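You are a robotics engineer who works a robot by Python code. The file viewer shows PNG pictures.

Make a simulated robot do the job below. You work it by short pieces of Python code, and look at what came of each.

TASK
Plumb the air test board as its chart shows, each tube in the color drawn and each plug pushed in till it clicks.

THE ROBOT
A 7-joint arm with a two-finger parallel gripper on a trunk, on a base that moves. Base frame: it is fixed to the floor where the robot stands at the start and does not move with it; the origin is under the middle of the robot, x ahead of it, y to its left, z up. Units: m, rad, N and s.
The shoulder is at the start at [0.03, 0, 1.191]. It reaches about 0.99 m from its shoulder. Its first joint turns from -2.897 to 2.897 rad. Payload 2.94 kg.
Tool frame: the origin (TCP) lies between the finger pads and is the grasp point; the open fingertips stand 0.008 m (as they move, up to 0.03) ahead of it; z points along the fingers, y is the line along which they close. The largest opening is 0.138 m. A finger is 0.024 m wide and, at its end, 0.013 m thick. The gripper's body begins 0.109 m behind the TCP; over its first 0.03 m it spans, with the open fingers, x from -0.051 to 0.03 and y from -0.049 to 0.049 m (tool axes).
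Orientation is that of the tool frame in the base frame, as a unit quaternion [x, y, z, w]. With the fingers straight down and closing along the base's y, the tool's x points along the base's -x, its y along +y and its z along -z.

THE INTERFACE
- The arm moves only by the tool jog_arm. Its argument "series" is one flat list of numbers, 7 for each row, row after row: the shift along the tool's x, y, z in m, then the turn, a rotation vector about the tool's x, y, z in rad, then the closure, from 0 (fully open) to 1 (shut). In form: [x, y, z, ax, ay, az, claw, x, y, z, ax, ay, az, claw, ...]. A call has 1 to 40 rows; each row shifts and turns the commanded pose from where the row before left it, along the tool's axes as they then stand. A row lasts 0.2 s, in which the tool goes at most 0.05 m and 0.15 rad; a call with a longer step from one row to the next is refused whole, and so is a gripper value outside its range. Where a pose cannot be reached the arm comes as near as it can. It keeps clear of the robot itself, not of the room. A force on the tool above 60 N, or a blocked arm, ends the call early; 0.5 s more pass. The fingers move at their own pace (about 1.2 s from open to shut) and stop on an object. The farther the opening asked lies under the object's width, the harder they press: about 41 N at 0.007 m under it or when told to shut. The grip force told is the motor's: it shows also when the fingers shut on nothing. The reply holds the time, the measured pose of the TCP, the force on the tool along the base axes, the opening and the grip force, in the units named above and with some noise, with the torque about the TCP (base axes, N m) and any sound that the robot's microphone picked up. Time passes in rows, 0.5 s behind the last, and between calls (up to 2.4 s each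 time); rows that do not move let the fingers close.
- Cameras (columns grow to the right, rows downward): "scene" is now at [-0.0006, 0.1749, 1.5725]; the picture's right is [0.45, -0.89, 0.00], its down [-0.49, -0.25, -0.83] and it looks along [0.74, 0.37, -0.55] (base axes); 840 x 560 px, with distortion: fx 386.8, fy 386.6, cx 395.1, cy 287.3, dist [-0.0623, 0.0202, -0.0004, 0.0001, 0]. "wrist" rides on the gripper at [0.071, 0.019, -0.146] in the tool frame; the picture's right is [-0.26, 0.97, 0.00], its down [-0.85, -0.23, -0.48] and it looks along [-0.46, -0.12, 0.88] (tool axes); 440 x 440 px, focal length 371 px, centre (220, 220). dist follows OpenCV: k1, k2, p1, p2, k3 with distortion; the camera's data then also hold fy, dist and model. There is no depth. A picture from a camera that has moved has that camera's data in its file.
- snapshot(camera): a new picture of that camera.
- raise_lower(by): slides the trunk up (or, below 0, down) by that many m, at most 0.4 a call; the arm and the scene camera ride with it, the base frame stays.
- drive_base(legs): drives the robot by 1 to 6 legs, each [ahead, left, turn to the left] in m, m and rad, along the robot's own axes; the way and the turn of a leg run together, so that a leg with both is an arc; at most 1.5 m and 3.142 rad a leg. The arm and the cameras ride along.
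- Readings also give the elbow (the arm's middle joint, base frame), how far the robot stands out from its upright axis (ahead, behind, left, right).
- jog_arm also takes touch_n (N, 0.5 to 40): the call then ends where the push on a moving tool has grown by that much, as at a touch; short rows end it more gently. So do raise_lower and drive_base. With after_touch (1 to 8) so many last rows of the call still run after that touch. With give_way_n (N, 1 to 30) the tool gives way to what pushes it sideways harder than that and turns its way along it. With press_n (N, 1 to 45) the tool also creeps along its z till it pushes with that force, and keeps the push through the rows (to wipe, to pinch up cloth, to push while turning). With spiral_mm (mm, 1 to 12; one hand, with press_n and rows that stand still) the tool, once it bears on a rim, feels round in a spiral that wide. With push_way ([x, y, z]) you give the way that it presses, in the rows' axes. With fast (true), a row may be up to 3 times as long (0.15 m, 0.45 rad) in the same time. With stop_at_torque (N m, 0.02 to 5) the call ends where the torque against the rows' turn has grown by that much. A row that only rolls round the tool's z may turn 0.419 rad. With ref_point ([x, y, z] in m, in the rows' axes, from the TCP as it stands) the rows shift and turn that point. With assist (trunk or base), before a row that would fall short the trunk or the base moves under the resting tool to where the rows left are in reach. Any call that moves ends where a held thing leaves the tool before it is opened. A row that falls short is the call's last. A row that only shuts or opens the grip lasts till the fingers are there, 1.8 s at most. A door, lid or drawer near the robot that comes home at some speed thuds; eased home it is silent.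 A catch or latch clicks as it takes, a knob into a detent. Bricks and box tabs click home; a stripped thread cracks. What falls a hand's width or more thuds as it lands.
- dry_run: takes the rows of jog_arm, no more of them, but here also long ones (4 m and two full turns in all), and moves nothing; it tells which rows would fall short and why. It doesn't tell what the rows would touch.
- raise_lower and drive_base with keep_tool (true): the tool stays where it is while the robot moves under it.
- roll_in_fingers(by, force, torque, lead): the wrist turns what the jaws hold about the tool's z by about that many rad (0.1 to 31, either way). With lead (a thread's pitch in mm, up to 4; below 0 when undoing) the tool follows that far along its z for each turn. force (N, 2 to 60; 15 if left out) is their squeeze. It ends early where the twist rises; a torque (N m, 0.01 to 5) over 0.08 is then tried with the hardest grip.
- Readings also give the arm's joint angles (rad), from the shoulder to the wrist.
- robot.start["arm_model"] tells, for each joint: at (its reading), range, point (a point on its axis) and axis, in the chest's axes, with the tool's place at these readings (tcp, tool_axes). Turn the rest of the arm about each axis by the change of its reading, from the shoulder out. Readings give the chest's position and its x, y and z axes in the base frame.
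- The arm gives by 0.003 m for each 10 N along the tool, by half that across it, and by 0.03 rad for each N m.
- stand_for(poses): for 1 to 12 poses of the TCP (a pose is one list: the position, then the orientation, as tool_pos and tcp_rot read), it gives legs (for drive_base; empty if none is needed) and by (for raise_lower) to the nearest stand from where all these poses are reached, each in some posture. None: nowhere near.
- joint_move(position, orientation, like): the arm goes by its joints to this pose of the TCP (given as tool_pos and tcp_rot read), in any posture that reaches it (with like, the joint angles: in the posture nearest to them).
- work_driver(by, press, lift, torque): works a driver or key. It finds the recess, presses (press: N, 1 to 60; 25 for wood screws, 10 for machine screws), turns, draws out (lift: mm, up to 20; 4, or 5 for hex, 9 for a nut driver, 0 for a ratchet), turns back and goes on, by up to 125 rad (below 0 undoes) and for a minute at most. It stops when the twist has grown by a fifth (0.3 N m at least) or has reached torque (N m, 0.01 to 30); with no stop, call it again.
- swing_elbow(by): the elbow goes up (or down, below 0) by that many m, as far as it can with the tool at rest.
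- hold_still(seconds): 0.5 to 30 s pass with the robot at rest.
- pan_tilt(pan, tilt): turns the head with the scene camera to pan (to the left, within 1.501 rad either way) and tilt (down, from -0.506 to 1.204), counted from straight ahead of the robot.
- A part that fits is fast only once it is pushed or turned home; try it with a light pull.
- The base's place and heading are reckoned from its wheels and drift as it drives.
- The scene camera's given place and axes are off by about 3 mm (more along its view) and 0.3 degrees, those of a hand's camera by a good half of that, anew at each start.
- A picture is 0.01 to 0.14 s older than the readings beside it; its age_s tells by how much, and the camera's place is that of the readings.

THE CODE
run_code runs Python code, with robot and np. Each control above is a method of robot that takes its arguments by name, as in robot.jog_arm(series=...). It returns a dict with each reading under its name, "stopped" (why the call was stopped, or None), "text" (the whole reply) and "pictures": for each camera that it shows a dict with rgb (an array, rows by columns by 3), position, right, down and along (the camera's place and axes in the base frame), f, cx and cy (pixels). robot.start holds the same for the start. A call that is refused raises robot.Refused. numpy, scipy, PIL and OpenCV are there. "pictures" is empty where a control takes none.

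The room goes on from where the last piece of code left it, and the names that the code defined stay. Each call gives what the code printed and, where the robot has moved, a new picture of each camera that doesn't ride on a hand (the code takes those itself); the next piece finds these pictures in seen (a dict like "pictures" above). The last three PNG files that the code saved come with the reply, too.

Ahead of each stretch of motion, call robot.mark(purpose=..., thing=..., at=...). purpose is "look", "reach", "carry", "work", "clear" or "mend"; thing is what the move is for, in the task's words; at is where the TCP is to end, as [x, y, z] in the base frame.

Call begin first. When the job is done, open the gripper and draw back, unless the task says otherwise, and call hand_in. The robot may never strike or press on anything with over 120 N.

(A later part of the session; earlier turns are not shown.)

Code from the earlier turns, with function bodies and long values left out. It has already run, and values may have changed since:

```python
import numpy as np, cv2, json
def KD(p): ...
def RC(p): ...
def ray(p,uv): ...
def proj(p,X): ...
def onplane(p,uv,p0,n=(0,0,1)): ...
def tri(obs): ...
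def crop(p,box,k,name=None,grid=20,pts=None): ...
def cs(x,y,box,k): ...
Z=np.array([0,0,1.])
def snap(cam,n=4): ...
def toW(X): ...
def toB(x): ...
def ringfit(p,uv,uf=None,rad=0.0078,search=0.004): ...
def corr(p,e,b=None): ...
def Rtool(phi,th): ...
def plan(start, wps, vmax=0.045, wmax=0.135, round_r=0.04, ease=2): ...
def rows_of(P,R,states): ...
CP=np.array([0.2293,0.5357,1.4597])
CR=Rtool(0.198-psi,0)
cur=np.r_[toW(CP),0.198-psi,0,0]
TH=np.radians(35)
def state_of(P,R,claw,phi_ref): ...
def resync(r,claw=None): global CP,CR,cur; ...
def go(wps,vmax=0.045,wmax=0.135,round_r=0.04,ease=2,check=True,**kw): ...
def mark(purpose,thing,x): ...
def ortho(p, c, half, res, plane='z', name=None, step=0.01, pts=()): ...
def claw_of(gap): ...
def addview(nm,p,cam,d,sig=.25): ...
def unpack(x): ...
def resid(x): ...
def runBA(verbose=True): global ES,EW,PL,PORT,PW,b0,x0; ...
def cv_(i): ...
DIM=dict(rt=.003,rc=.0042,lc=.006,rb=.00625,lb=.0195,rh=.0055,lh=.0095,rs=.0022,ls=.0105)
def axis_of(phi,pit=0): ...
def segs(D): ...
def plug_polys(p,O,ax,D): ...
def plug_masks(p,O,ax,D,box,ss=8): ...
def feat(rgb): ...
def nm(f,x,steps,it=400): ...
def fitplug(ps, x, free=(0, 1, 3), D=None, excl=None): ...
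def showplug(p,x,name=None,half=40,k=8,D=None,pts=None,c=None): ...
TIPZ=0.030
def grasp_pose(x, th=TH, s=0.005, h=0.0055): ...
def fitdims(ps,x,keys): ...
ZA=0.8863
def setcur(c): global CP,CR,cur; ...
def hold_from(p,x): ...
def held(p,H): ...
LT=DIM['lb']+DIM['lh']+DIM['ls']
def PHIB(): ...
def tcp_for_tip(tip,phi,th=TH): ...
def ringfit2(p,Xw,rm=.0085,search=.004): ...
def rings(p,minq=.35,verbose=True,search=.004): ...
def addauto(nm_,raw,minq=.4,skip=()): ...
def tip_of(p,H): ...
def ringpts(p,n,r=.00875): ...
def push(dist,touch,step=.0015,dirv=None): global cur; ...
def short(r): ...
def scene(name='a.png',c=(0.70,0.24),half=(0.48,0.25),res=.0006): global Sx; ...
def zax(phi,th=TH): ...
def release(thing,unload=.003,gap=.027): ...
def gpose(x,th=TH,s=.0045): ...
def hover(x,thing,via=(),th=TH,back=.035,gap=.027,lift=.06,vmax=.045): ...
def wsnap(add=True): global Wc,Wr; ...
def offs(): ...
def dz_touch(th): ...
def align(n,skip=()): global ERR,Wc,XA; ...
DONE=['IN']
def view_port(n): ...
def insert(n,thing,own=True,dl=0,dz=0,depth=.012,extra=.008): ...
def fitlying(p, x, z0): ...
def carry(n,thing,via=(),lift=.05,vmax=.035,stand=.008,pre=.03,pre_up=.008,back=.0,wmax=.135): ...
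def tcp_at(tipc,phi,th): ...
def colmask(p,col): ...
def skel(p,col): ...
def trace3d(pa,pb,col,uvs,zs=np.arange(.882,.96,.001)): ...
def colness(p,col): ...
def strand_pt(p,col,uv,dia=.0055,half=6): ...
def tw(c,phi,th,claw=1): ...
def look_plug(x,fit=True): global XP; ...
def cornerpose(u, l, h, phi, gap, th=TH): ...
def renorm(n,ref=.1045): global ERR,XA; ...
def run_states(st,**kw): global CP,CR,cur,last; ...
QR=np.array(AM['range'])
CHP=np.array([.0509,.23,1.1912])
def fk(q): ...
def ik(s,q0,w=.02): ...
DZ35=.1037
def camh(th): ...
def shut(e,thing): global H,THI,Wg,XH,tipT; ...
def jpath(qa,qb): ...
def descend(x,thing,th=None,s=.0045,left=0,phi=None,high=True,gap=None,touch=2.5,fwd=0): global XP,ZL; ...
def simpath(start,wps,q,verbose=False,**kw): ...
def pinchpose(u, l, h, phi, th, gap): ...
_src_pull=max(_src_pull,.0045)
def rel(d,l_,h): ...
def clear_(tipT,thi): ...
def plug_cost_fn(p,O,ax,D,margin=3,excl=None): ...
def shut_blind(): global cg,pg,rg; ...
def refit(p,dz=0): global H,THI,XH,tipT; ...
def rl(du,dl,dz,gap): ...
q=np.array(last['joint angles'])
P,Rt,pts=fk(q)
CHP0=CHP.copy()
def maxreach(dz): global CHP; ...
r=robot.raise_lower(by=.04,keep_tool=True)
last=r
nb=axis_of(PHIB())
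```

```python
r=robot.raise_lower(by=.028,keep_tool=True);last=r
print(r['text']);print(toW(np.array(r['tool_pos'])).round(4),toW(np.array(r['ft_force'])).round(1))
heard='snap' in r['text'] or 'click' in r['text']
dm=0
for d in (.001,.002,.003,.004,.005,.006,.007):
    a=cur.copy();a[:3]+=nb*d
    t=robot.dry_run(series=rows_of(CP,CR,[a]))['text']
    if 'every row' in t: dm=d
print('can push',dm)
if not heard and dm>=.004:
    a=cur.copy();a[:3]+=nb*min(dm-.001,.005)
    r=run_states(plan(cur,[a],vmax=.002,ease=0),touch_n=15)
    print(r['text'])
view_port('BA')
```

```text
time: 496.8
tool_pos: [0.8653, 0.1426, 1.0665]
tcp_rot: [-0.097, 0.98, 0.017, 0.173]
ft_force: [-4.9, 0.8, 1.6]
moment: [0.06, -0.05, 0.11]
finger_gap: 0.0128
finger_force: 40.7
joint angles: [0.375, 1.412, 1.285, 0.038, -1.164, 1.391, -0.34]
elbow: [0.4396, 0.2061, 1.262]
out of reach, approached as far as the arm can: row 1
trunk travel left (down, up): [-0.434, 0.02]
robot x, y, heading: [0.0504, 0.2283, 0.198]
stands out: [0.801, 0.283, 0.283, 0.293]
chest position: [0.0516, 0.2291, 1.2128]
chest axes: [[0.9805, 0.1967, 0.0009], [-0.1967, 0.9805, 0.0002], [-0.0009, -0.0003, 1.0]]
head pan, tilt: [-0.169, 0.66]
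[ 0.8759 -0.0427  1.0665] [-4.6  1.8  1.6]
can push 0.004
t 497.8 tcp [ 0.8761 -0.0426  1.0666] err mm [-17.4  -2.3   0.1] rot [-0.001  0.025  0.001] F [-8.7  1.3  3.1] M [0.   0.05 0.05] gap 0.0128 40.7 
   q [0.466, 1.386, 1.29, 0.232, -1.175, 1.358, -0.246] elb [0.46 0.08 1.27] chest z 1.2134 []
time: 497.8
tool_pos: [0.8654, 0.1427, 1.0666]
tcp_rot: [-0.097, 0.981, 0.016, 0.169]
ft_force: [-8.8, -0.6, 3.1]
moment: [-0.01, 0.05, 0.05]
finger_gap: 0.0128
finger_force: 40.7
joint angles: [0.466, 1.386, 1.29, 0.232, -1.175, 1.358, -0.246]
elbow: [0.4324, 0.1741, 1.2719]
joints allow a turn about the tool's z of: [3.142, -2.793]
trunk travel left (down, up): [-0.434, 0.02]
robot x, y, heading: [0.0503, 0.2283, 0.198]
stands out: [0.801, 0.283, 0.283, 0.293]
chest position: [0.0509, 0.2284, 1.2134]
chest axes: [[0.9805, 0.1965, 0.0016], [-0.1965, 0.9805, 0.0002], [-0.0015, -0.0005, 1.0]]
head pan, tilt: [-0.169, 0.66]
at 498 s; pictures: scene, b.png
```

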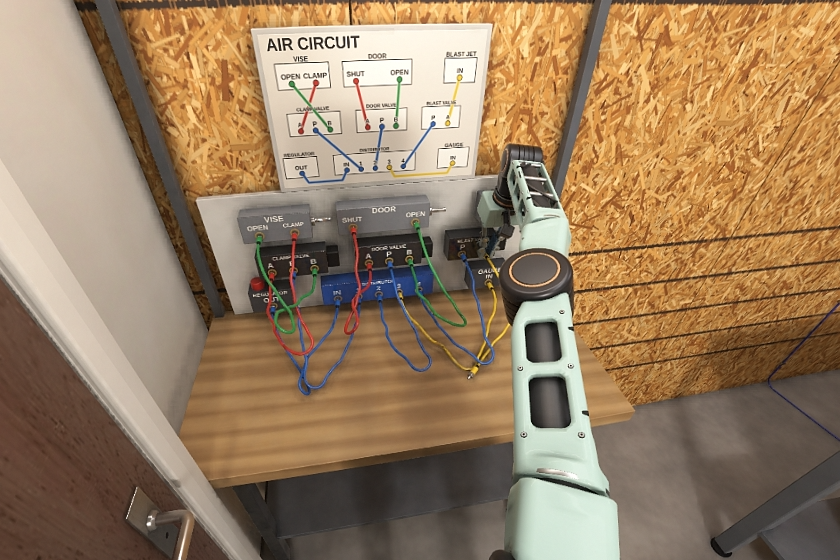

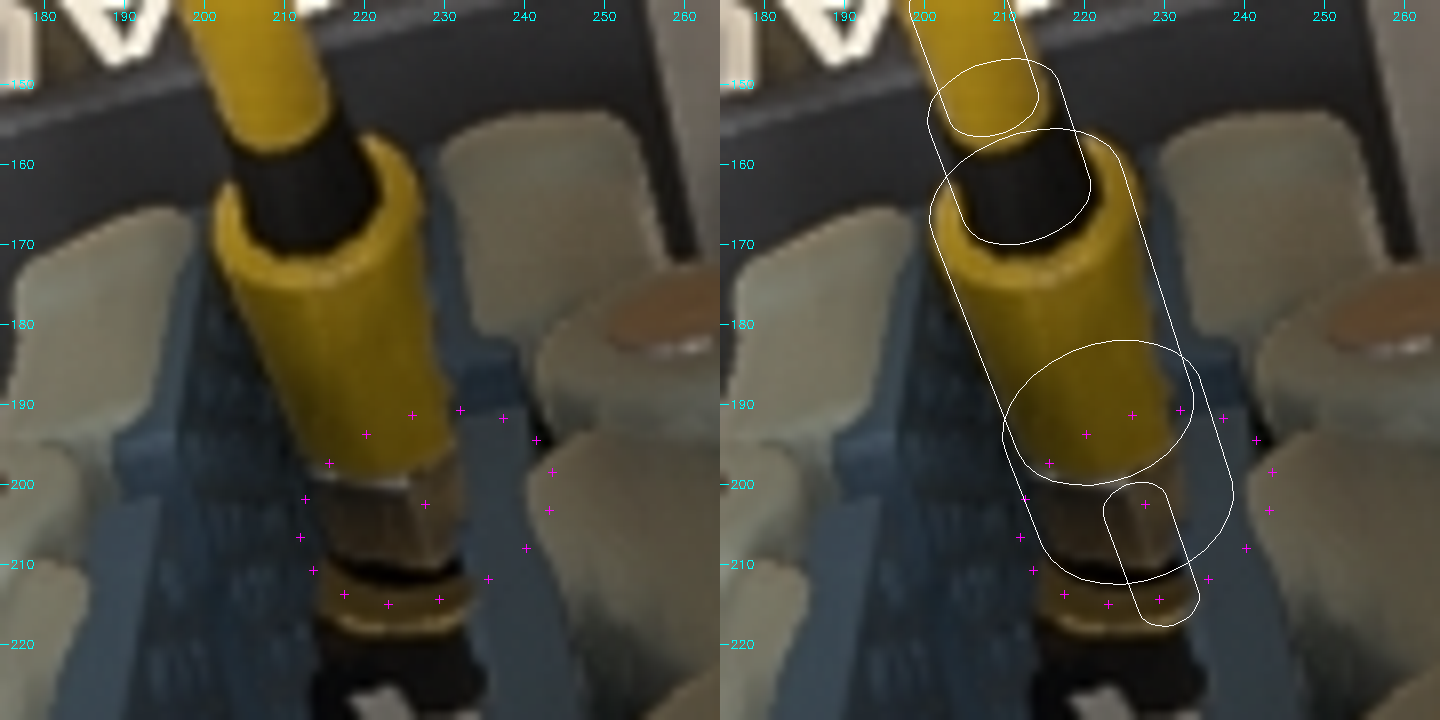

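```python
for d in (.001,.002,.003,.004,.005,.006,.007,.008,.012):
    a=cur.copy();a[:3]+=nb*d
    print(d,robot.dry_run(series=rows_of(CP,CR,[a]))['text'][:90])
p=wsnap();crop(p,(190,150,380,260),8,'a.png')
```

```text
0.001 every row is in reach
0.002 every row is in reach
0.003 would fall short: row 1 (row 1: the arm is stretched; short by 0.004 m and 0.0 rad; no cle
0.004 would fall short: row 1 (row 1: the arm is stretched; short by 0.005 m and 0.0 rad; no cle
0.005 would fall short: row 1 (row 1: the arm is stretched; short by 0.006 m and 0.0 rad; no cle
0.006 would fall short: row 1 (row 1: the arm is stretched; short by 0.007 m and 0.0 rad; no cle
0.007 would fall short: row 1 (row 1: the arm is stretched; short by 0.008 m and 0.0 rad; no cle
0.008 would fall short: row 1 (row 1: the arm is stretched; short by 0.009 m and 0.0 rad; no cle
0.012 would fall short: row 1 (row 1: the arm is stretched; short by 0.013 m and 0.0 rad; no cle
at 498 s; pictures: scene, a.png
```

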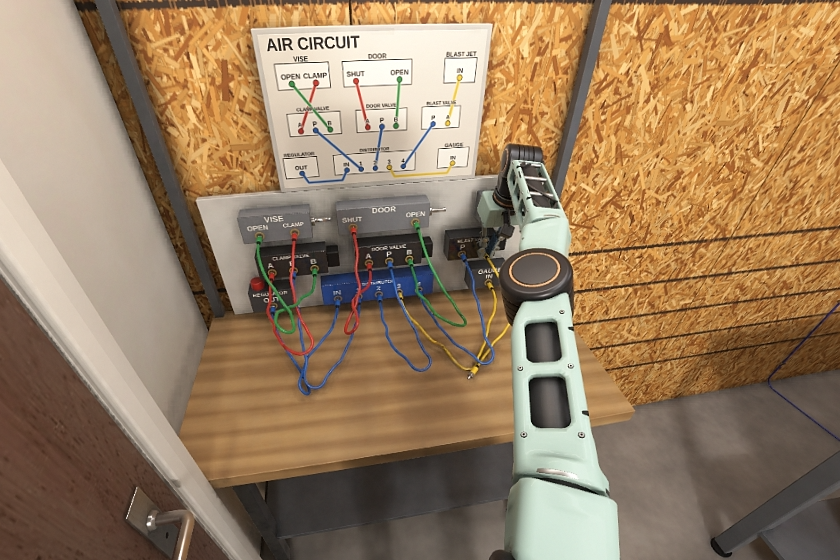

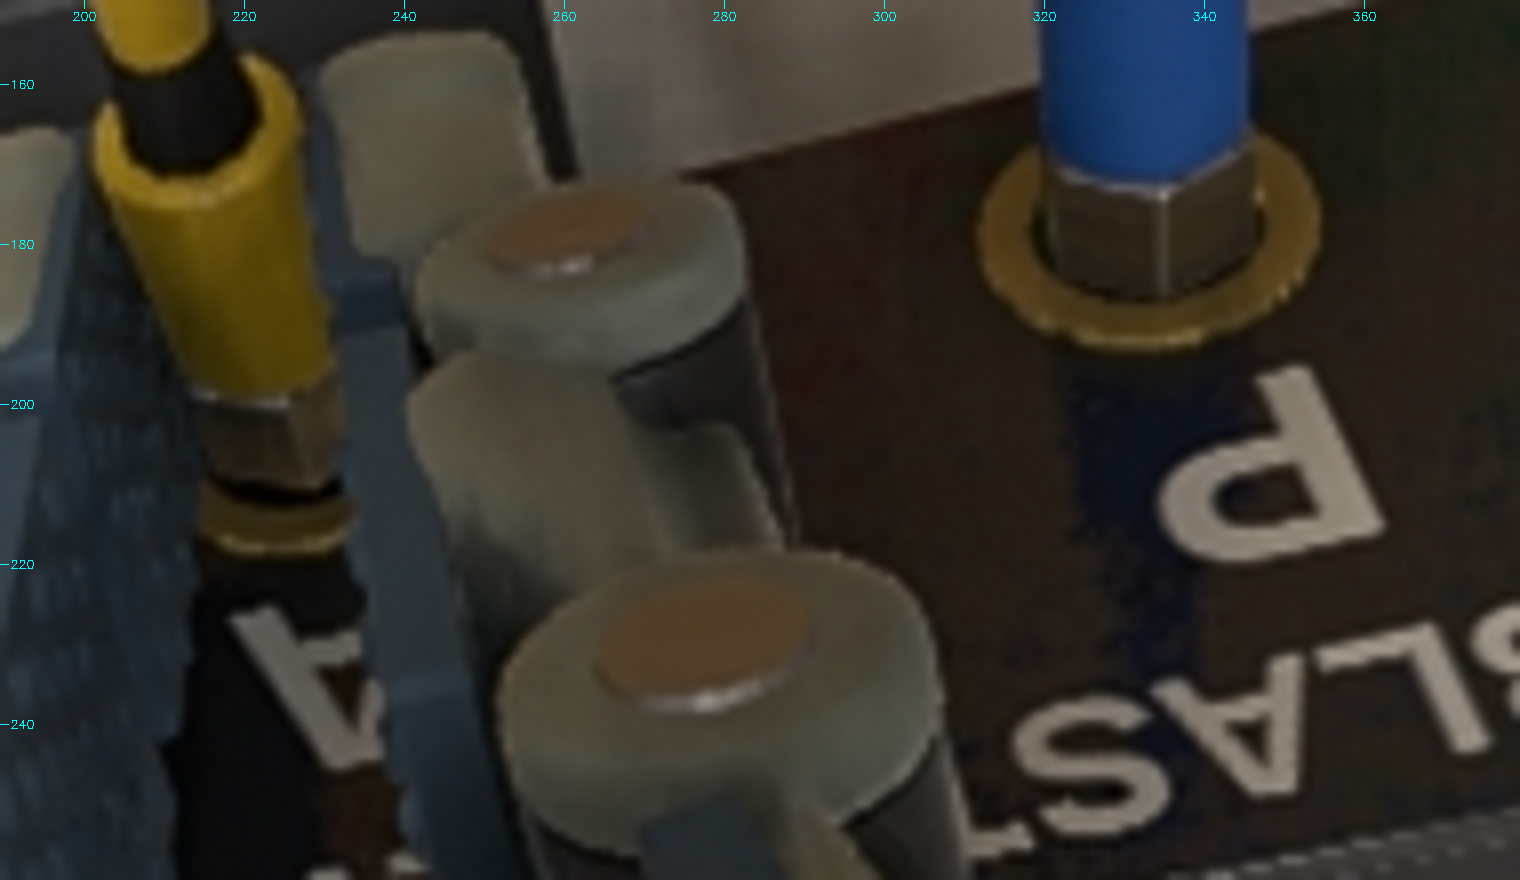

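```python
r=robot.drive_base(legs=[[.03,0,0]],keep_tool=True);last=r
print(r['text']);print(toW(np.array(r['tool_pos'])).round(4),toW(np.array(r['ft_force'])).round(1))
for d in (.004,.008,.012,.02):
    a=cur.copy();a[:3]+=nb*d
    print(d,robot.dry_run(series=rows_of(CP,CR,[a]))['text'][:90])
view_port('BA')
```

```text
time: 499.9
tool_pos: [0.8654, 0.1426, 1.0667]
tcp_rot: [-0.097, 0.981, 0.017, 0.167]
ft_force: [-9.3, -1.8, 1.8]
moment: [-0.01, 0.18, 0.03]
finger_gap: 0.0128
finger_force: 41.1
joint angles: [0.543, 1.36, 1.288, 0.387, -1.173, 1.328, -0.175]
elbow: [0.4304, 0.1477, 1.2805]
trunk travel left (down, up): [-0.434, 0.02]
robot x, y, heading: [0.0553, 0.2307, 0.191]
stands out: [0.797, 0.283, 0.283, 0.293]
chest position: [0.0542, 0.2321, 1.2142]
chest axes: [[0.9806, 0.1962, 0.0012], [-0.1962, 0.9806, -0.0001], [-0.0013, -0.0001, 1.0]]
head pan, tilt: [-0.169, 0.66]
cut short: leg 1
[ 0.876  -0.0427  1.0667] [-9.5  0.2  1.8]
0.004 every row is in reach
0.008 would fall short: row 1 (row 1: the arm is stretched; short by 0.004 m and 0.0 rad; no cle
0.012 would fall short: row 1 (row 1: the arm is stretched; short by 0.008 m and 0.0 rad; no cle
0.02 would fall short: row 1 (row 1: the arm is stretched; short by 0.016 m and 0.0 rad; no cle
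at 500 s; pictures: scene, b.png
```

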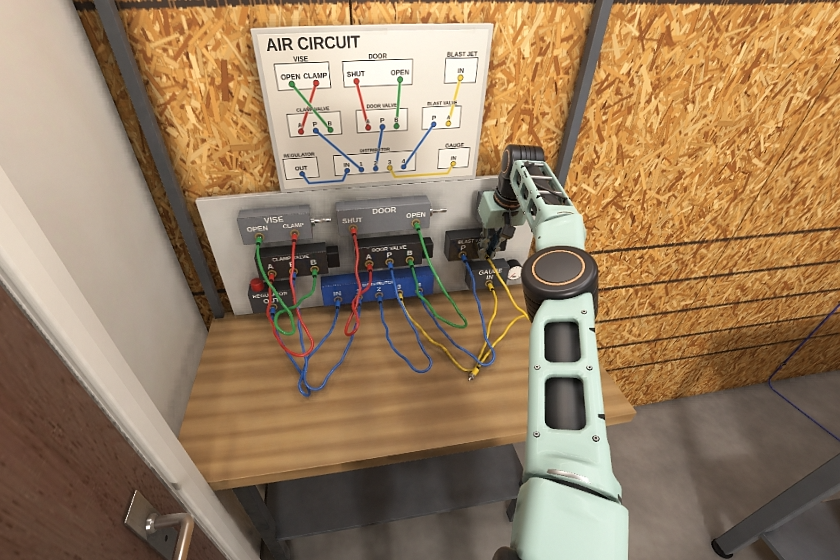

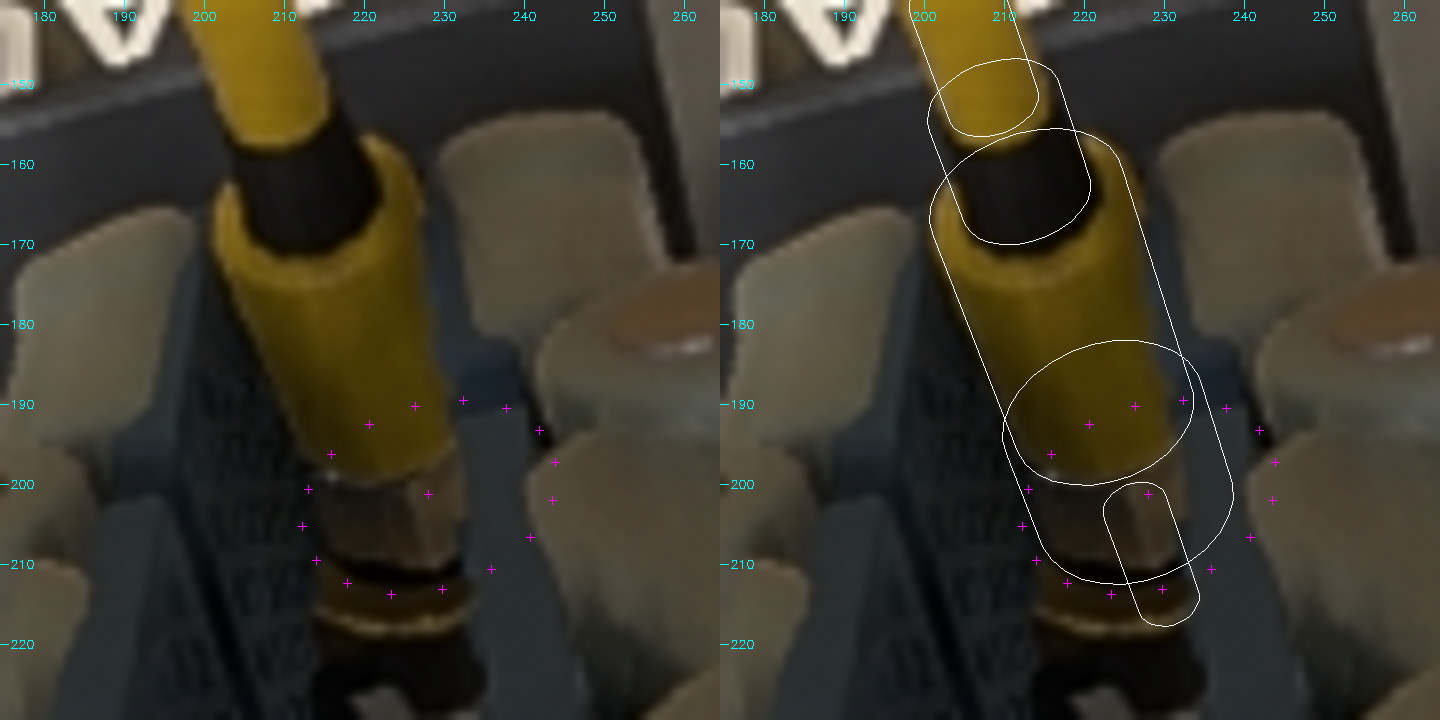

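```python
dm=0
for d in (.004,.005,.0055,.006,.0065,.007):
    a=cur.copy();a[:3]+=nb*d
    if 'every row' in robot.dry_run(series=rows_of(CP,CR,[a]))['text']: dm=d
print('can push',dm)
a=cur.copy();a[:3]+=nb*(dm-.0005)
r=run_states(np.vstack([plan(cur,[a],vmax=.002,ease=0)]),touch_n=20)
print(r['text'])
view_port('BA')
```

```text
can push 0.0065
t 501.1 tcp [ 0.8745 -0.0423  1.0673] err mm [-25.   -1.9   0.8] rot [0.002 0.037 0.003] F [-10.6   2.    1.5] M [0.06 0.21 0.01] gap 0.0128 40.4 
   q [0.456, 1.374, 1.192, 0.215, -1.077, 1.368, -0.26] elb [0.46 0.08 1.27] chest z 1.2106 []
time: 501.1
tool_pos: [0.8638, 0.1426, 1.0673]
tcp_rot: [-0.098, 0.982, 0.017, 0.163]
ft_force: [-10.8, -0.3, 1.5]
moment: [0.01, 0.22, 0.01]
finger_gap: 0.0128
finger_force: 40.4
joint angles: [0.456, 1.374, 1.192, 0.215, -1.077, 1.368, -0.26]
elbow: [0.4367, 0.1769, 1.2706]
joints allow a turn about the tool's z of: [0.0, -0.175]
trunk travel left (down, up): [-0.434, 0.02]
robot x, y, heading: [0.0552, 0.2306, 0.191]
stands out: [0.797, 0.283, 0.283, 0.293]
chest position: [0.0546, 0.2315, 1.2106]
chest axes: [[0.9806, 0.1961, 0.0015], [-0.1961, 0.9806, 0.0001], [-0.0015, -0.0003, 1.0]]
head pan, tilt: [-0.169, 0.66]
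at 501 s; pictures: scene, b.png
```

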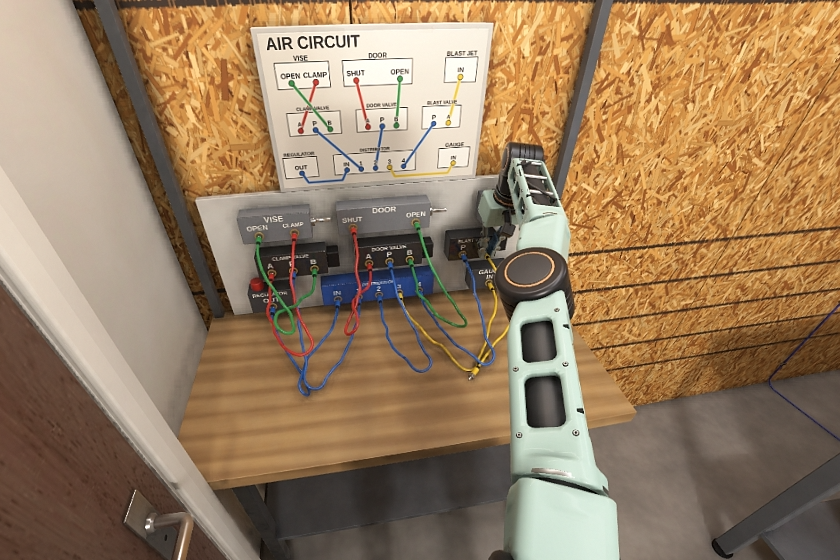

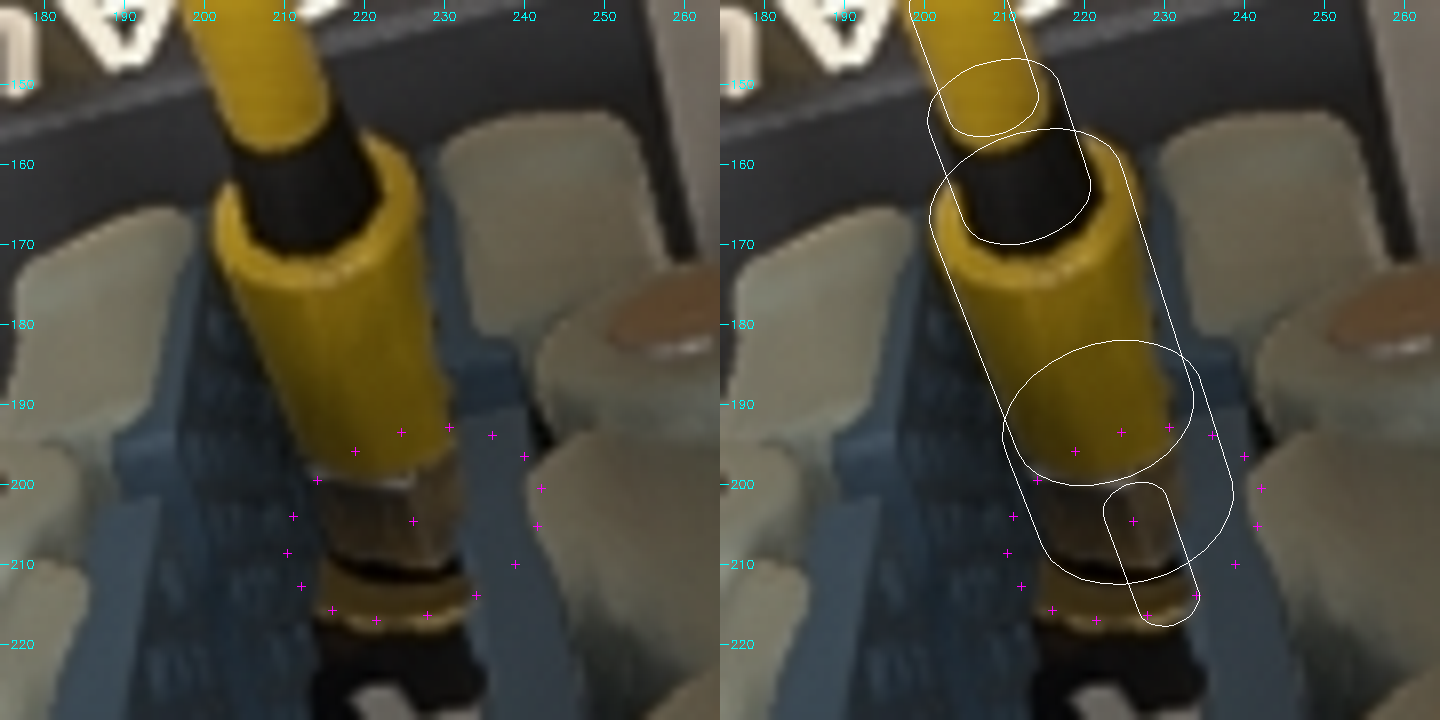

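```python
resync(last);print(cur)
mark('mend','more reach for the yellow tube plug in blast valve A',cur)
a=cur.copy();a[:3]-=nb*.006
r=run_states(plan(cur,[a],vmax=.003,ease=0))
r=robot.drive_base(legs=[[.03,0,0]],keep_tool=True);last=r
print(r['text']);print(toW(np.array(r['tool_pos'])).round(4),toW(np.array(r['ft_force'])).round(1))
resync(last);print(cur)
for d in (.008,.012,.016,.02,.025,.03):
    a=cur.copy();a[:3]+=nb*d
    print(d,robot.dry_run(series=rows_of(CP,CR,[a]))['text'][:90])
view_port('BA')
```

```text
[ 0.8745 -0.0423  1.0673 -0.0128  0.3291  1.    ]
t 501.9 tcp [ 0.8742 -0.0422  1.067 ] err mm [ 5.7  0.1 -0.3] rot [-0.001 -0.008 -0.004] F [-0.6  0.4 -0.2] M [-0.02 -0.08  0.02] gap 0.0128 40.8 
   q [0.562, 1.36, 1.316, 0.424, -1.203, 1.325, -0.154] elb [0.44 0.05 1.28] chest z 1.2155 []
time: 503.1
tool_pos: [0.8653, 0.143, 1.0683]
tcp_rot: [-0.097, 0.981, 0.016, 0.168]
ft_force: [-2.4, 0.5, 1.5]
moment: [0.01, -0.04, 0.06]
finger_gap: 0.0128
finger_force: 40.6
joint angles: [0.759, 1.29, 1.309, 0.801, -1.192, 1.244, 0.007]
elbow: [0.4258, 0.0813, 1.3065]
trunk travel left (down, up): [-0.435, 0.019]
robot x, y, heading: [0.085, 0.2373, 0.198]
stands out: [0.767, 0.283, 0.283, 0.305]
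chest position: [0.0849, 0.2357, 1.2143]
chest axes: [[0.9806, 0.1962, 0.0004], [-0.1962, 0.9806, -0.0001], [-0.0004, 0.0001, 1.0]]
head pan, tilt: [-0.169, 0.66]
[ 0.876  -0.0423  1.0683] [-2.2  1.   1.5]
[ 0.876  -0.0423  1.0683 -0.0151  0.3391  1.    ]
0.008 every row is in reach
0.012 every row is in reach
0.016 every row is in reach
0.02 every row is in reach
0.025 every row is in reach
0.03 every row is in reach
at 503 s; pictures: scene, b.png
```

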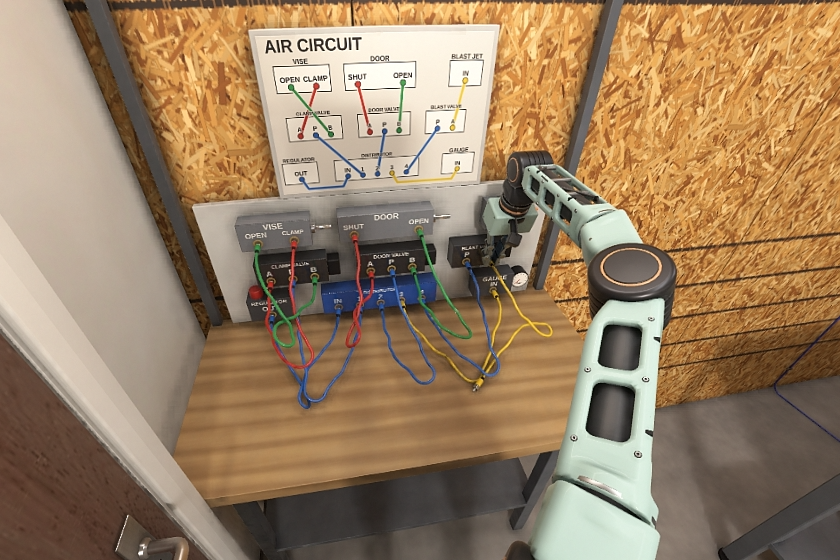

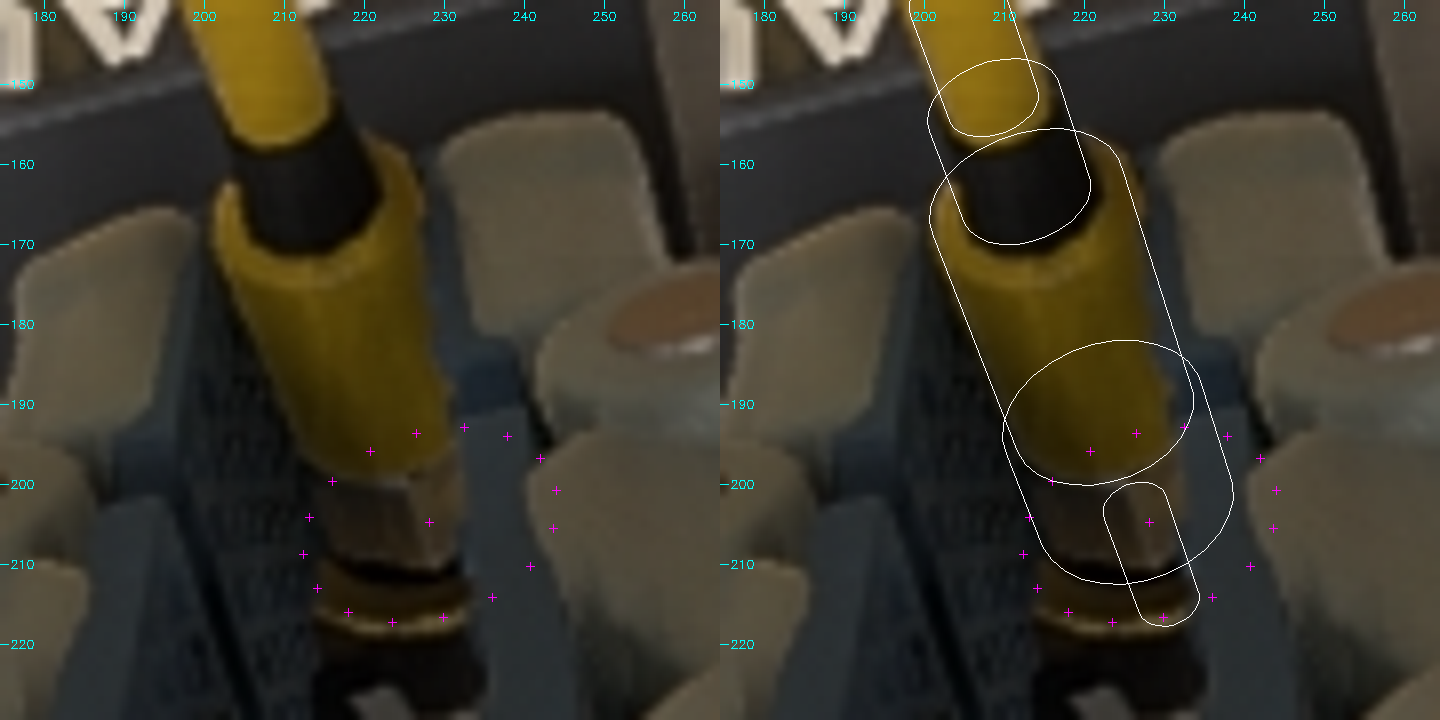

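```python
c0=cur.copy();P0=toW(np.array(last['tool_pos']))
a=c0.copy();a[:3]+=nb*.011;a[4]+=.02
mark('work','push yellow tube plug in blast valve A till it clicks',c0[:3]+nb*.002)
r=run_states(plan(cur,[a],vmax=.002,ease=0),touch_n=24)
print(r['text'][-400:] if r['stopped'] else '')
went=(toW(np.array(r['tool_pos']))-P0)@nb;print('went',went,_src_pull)
heard='snap' in r['text'] or 'click' in r['text']
view_port('BA')
if heard and not r['stopped']:
    b=c0.copy();b[:3]+=nb*(went-.005);b[4]+=.01
    mark('work','light pull on yellow tube plug in blast valve A',b)
    P1=toW(np.array(r['tool_pos']))
    r=run_states(np.vstack([plan(cur,[b],vmax=.005,ease=0),b,b]))
    print('pull',toW(r.get('mean force',r['ft_force']))@nb,'came back',(P1-toW(np.array(r['tool_pos'])))@nb)
    view_port('BA')
```

```text
t 504.8 tcp [ 0.8781 -0.0419  1.0667] err mm [-8.9  0.5 -1.6] rot [0.    0.022 0.006] F [-16.4   2.5  -0.7] M [0.11 0.37 0.09] gap 0.0128 40.7 
   q [0.728, 1.302, 1.302, 0.74, -1.185, 1.26, -0.026] elb [0.44 0.   1.3 ] chest z 1.2137 ['heard: snap']

went 0.00211729330727605 0.0045
t 505.8 tcp [ 0.8772 -0.0424  1.0657] err mm [ 4.1 -0.2 -2.6] rot [-0.    -0.013  0.005] F [12.1 -2.2 -1.1] M [ 0.01 -0.35 -0.01] gap 0.0128 40.9 
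   q [0.782, 1.281, 1.3, 0.845, -1.187, 1.206, 0.021] elb [ 0.43 -0.01  1.31] chest z 1.2149 ['mean force: [11.94, 1.56, -2.11]']
pull 12.01561906840446 came back 0.0009207221583868995
at 506 s; pictures: scene, b.png
```

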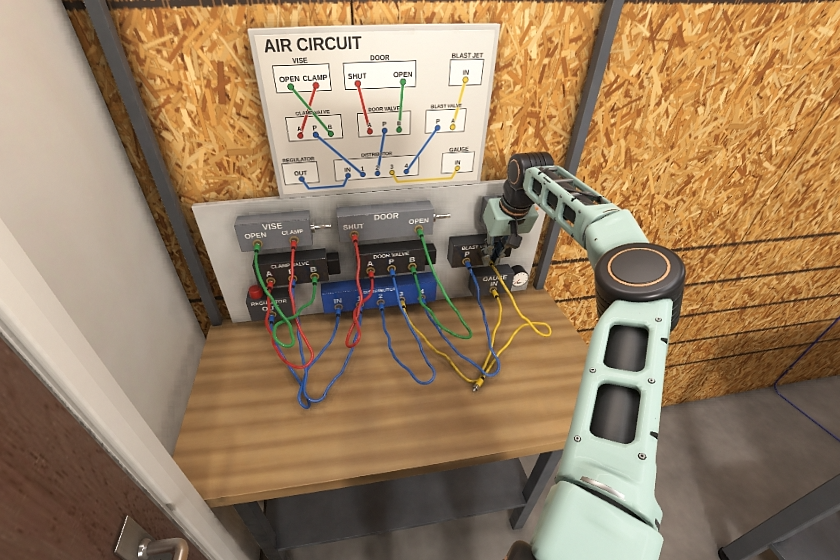

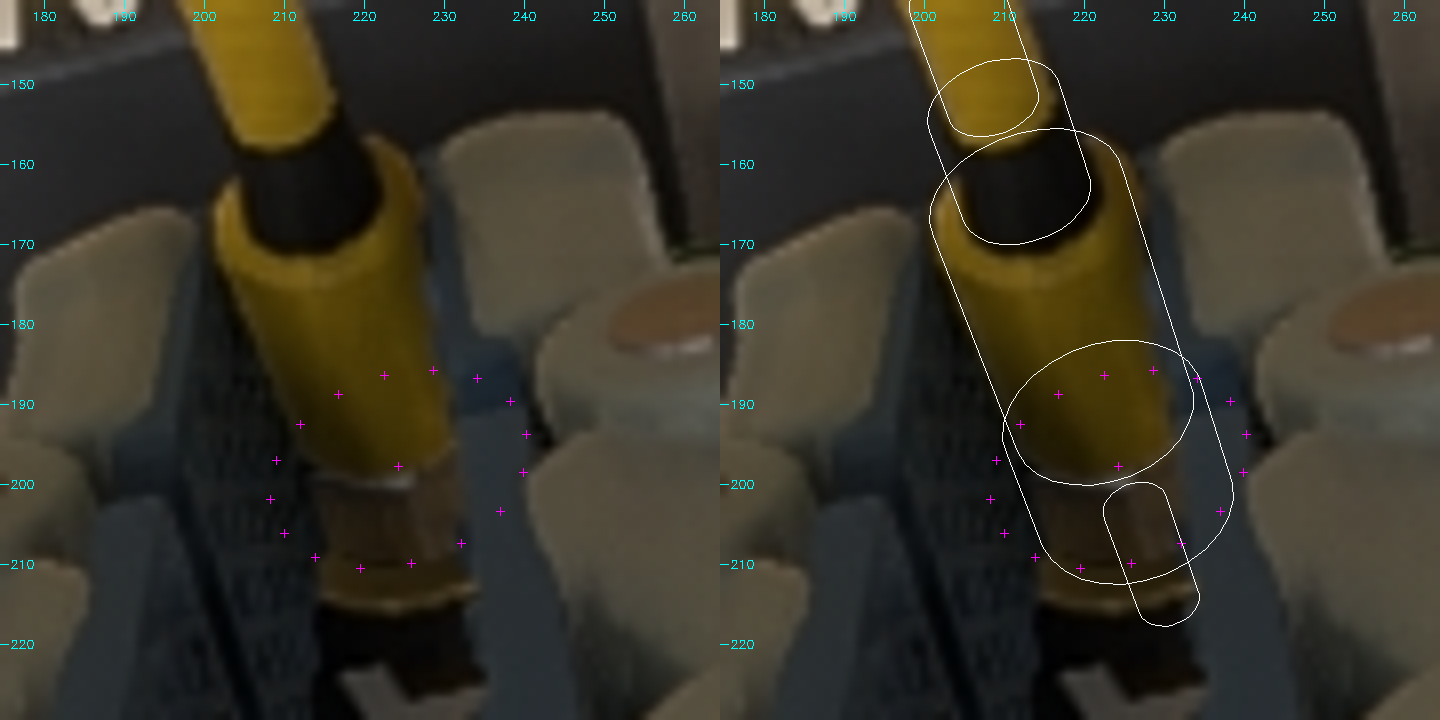

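```python
DONE.append('BA')
CHP=np.array(last['chest position'])
scene('s.png',c=(.68,-.02),half=(.16,.12),res=.0002)
q1=np.array(last['joint angles'])
x=np.array([.643,.047,ZA,2.25,0]);G=gpose(x,TH);print(G)
c=claw_of(.024)
a=cur.copy();a[:3]-=zax(a[3],a[4])*.06
wps=[a,np.r_[.74,-.04,1.11,.8,TH,c],np.r_[.66,0,1.04,1.8,TH,c],np.r_[G-zax(x[3],TH)*.045+Z*.04,x[3],TH,c],np.r_[G-zax(x[3],TH)*.035,x[3],TH,c]]
print(simpath(cur,wps,q1).round(2))
```

```text
[0.6448 0.0448 0.9107]
 rows 21 worst err 0.000 qmin [ 0.8   1.18  1.31  0.87 -1.17  1.17 -2.2 ] qmax [ 1.29  1.64  1.69  1.32 -0.94  1.93  0.04]
[ 0.91  1.64  1.54  0.91 -1.13  1.88 -2.2 ]
at 506 s; pictures: s.png
```

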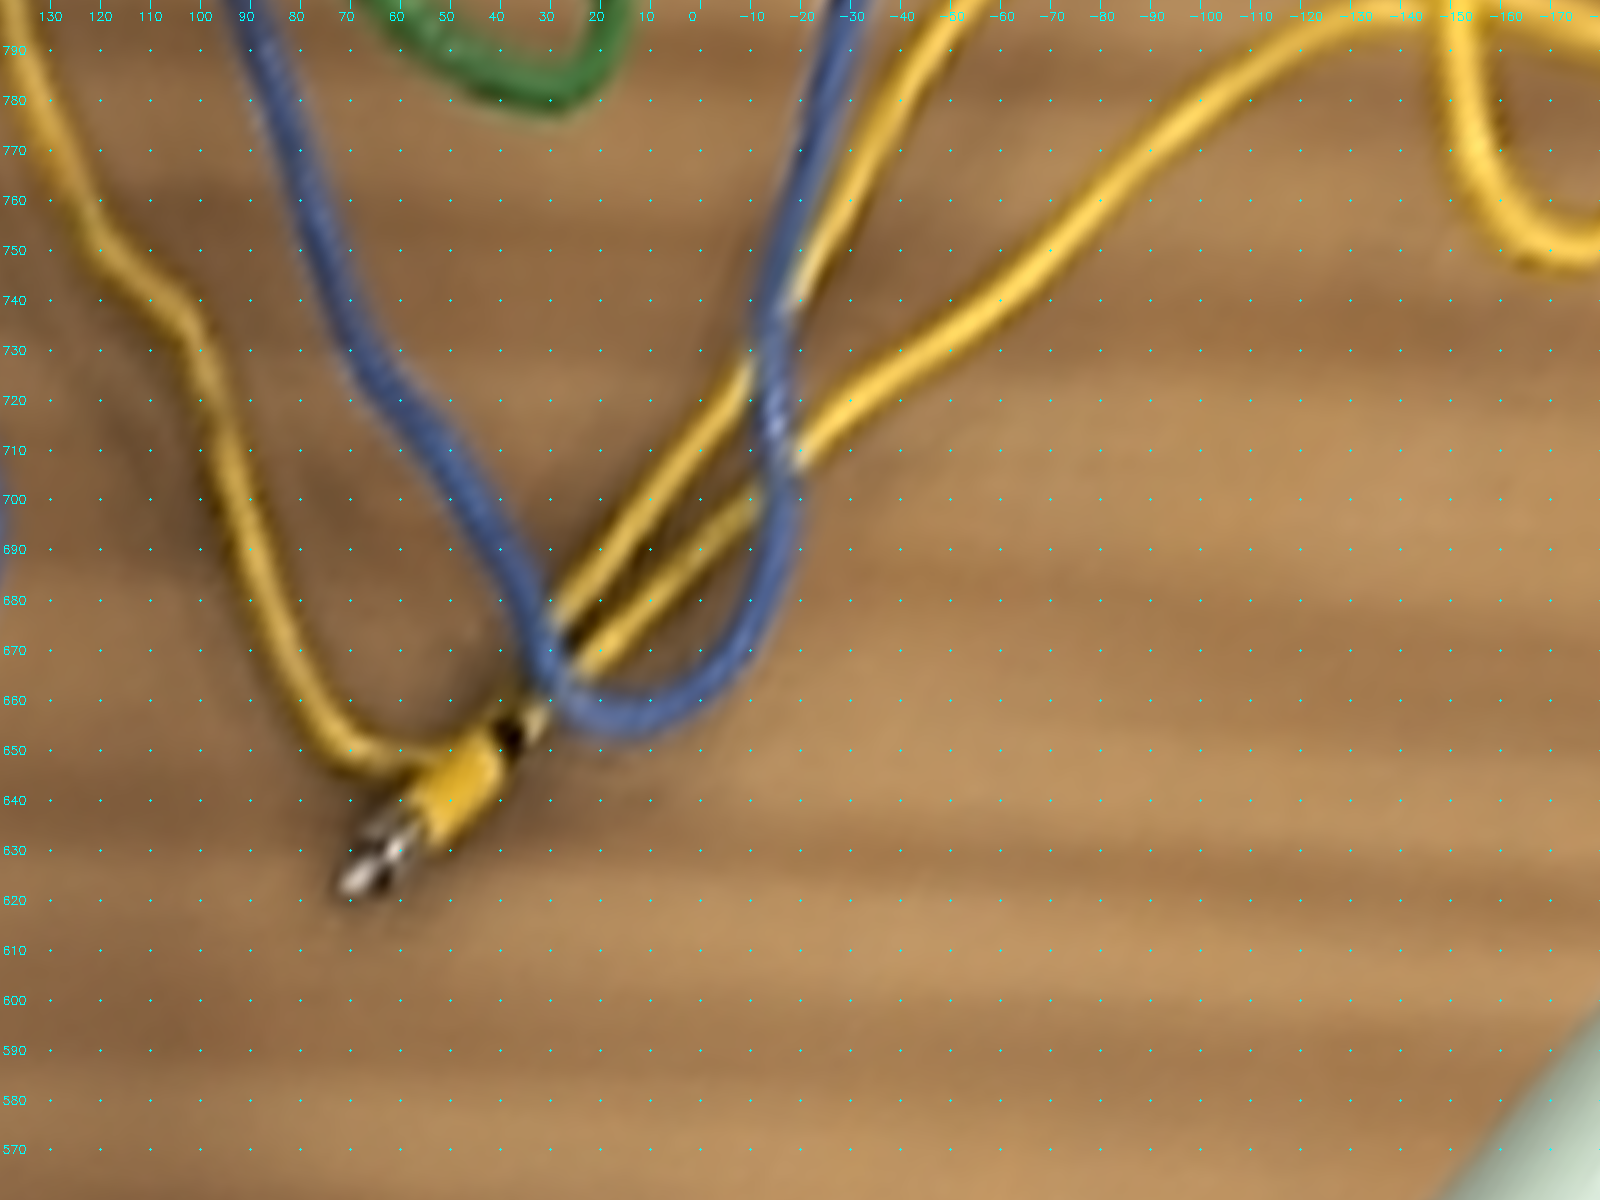

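```python
th2=np.radians(28)
x=np.array([.649,.041,ZA,2.30,0]);G=gpose(x,th2);ax=axis_of(x[3]);c=claw_of(.024)
r=release('yellow tube plug in blast valve A',unload=.004,gap=.024)
a=cur.copy();a[:3]-=zax(a[3],a[4])*.06
wps=[a,np.r_[.76,-.035,1.14,.6,th2,c],np.r_[.66,.01,1.10,1.8,th2,c],np.r_[G+ax*.01+Z*.085,x[3],th2,c],np.r_[G+ax*.01+Z*.035,x[3],th2,c]]
print(simpath(cur,wps,np.array(last['joint angles'])).round(2))
mark('reach','free plug of the last yellow tube',G)
go(wps,vmax=.04)
XP=look_plug(x)
```

```text
t 506.8 tcp [ 0.876  -0.0432  1.0648] err mm [-1.1 -0.9 -3.5] rot [ 0.    -0.007  0.005] F [-0.2 -0.7  0.4] M [-0.02  0.    0.01] gap 0.0246 0.0 
   q [0.773, 1.283, 1.299, 0.829, -1.182, 1.218, 0.014] elb [ 0.43 -0.01  1.31] chest z 1.2149 []
 rows 22 worst err 0.000 qmin [ 0.78  1.18  1.31  0.84 -1.17  1.23 -2.07] qmax [ 1.23  1.6   1.69  1.28 -0.95  1.83  0.03]
[ 1.02  1.6   1.54  1.23 -1.17  1.77 -2.07]
t 512.1 tcp [0.6397 0.0485 0.9455] err mm [-1.9 -0.7 -0.8] rot [0.003 0.    0.003] F [ 1.  -0.2  0. ] M [-0.02 -0.02  0.  ] gap 0.0246 0.2 
   q [1.011, 1.532, 1.426, 1.216, -1.063, 1.705, -2.115] elb [ 0.38 -0.08  1.22] chest z 1.216 []
plug [ 0.6446  0.047   0.8889  2.3993 -0.0935] cost 0.51 moved mm [-4.4  6. ]
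at 512 s; pictures: scene, b.png, a.png
```

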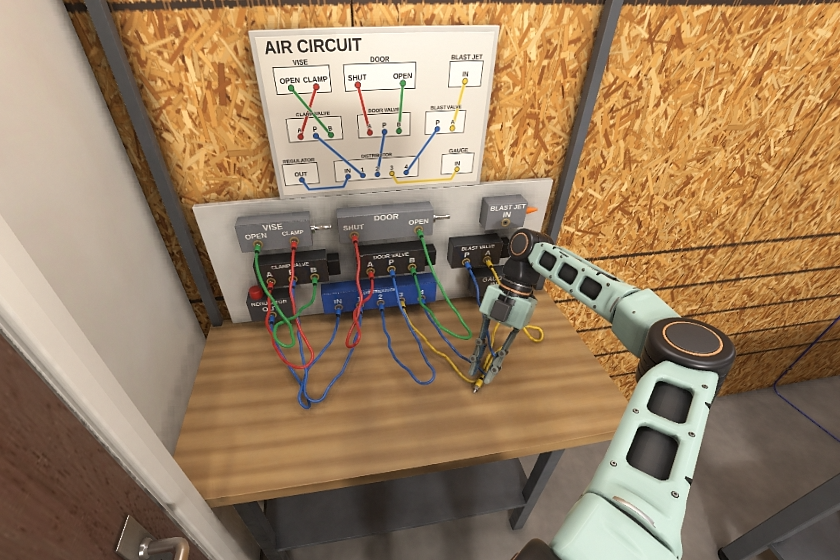

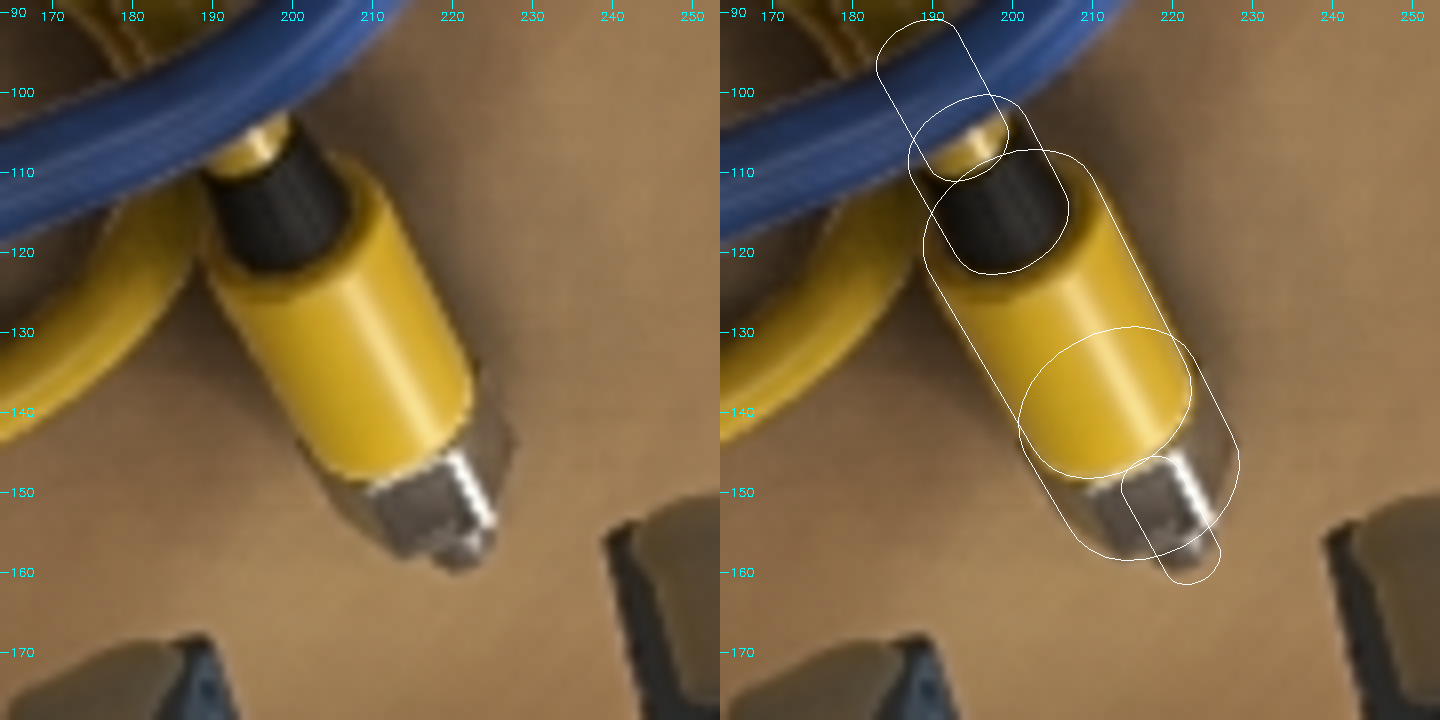

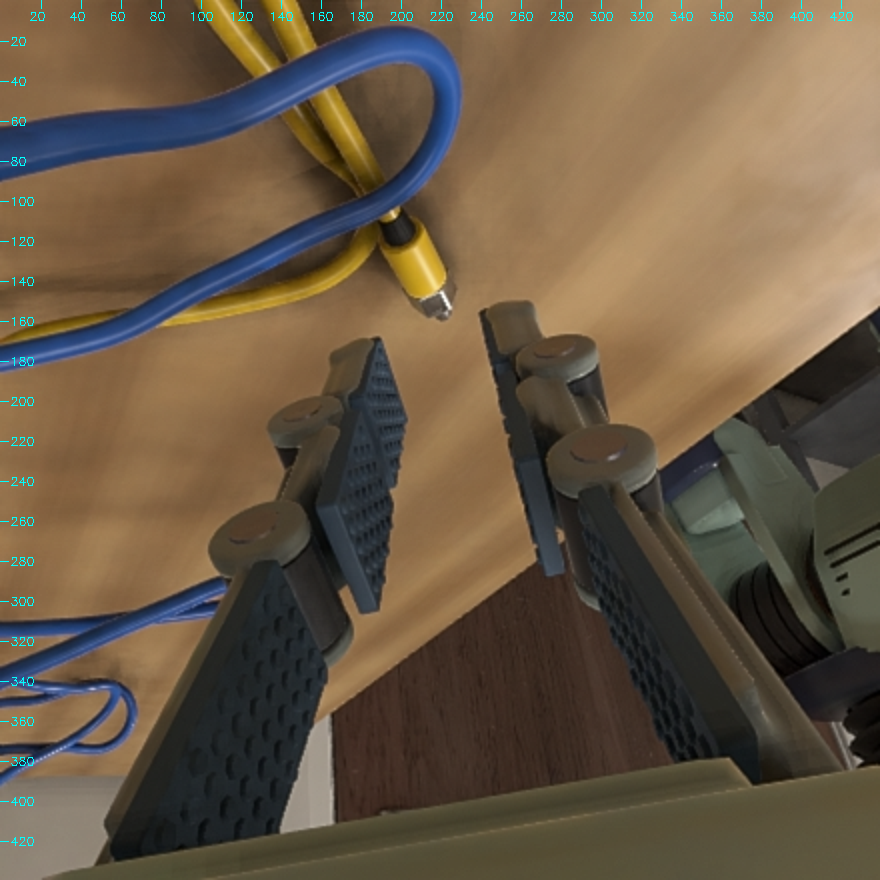

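```python
print(DIM,LT,TIPZ,DZ35)
p=Wc
def bp(p,px,z):
    d=np.array(p['along'])+np.array(p['right'])*(px[0]-p['cx'])/p['f']+np.array(p['down'])*(px[1]-p['cy'])/p['f']
    o=toW(p['position']);d=toW(d);return o+d*(z-o[2])/d[2]
ax=axis_of(XP[3]);lf=np.cross(Z,ax)
def st(P): return np.round(np.array([(P-XP[:3])@ax,(P-XP[:3])@lf])*1e3,1)
print('yellow apex');
for px in [(186,113),(180,126),(170,135),(160,140),(140,146),(120,151),(100,155)]: print(px,st(bp(p,px,.883)))
for z in (.895,.905):
    print('blue',z)
    for px in [(225,50),(218,75),(205,92),(190,101),(170,110),(150,118),(130,125)]: print(px,st(bp(p,px,z)))
# width of blue tube gives its height
print(toW(p['position']))
crop(p,(120,20,260,170),7,'a.png')
```

```text
{'rt': 0.0027, 'rc': 0.004, 'lc': 0.0073, 'rb': 0.006, 'lb': 0.0192, 'rh': 0.0067, 'lh': 0.009, 'rs': 0.0022, 'ls': 0.01} 0.0382 0.03 0.1037
yellow apex
(186, 113) [-0.3 -7. ]
(180, 126) [  6.4 -13.4]
(170, 135) [  9.9 -21. ]
(160, 140) [ 10.9 -27.6]
(140, 146) [ 10.2 -39.6]
(120, 151) [  8.7 -51.5]
(100, 155) [  6.6 -63. ]
blue 0.895
(225, 50) [-32.9  23.8]
(218, 75) [-23.   17.2]
(205, 92) [-17.1   8.8]
(190, 101) [-15.3   0.6]
(170, 110) [-14.5 -10.1]
(150, 118) [-14.2 -20.8]
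(130, 125) [-14.4 -31.5]
blue 0.905
(225, 50) [-39.2  24.5]
(218, 75) [-29.9  18.3]
(205, 92) [-24.4  10.5]
(190, 101) [-22.8   2.9]
(170, 110) [-22.1  -7. ]
(150, 118) [-21.8 -17. ]
(130, 125) [-22.  -26.9]
[ 0.7123 -0.061   1.0388]
at 512 s; pictures: a.png
```

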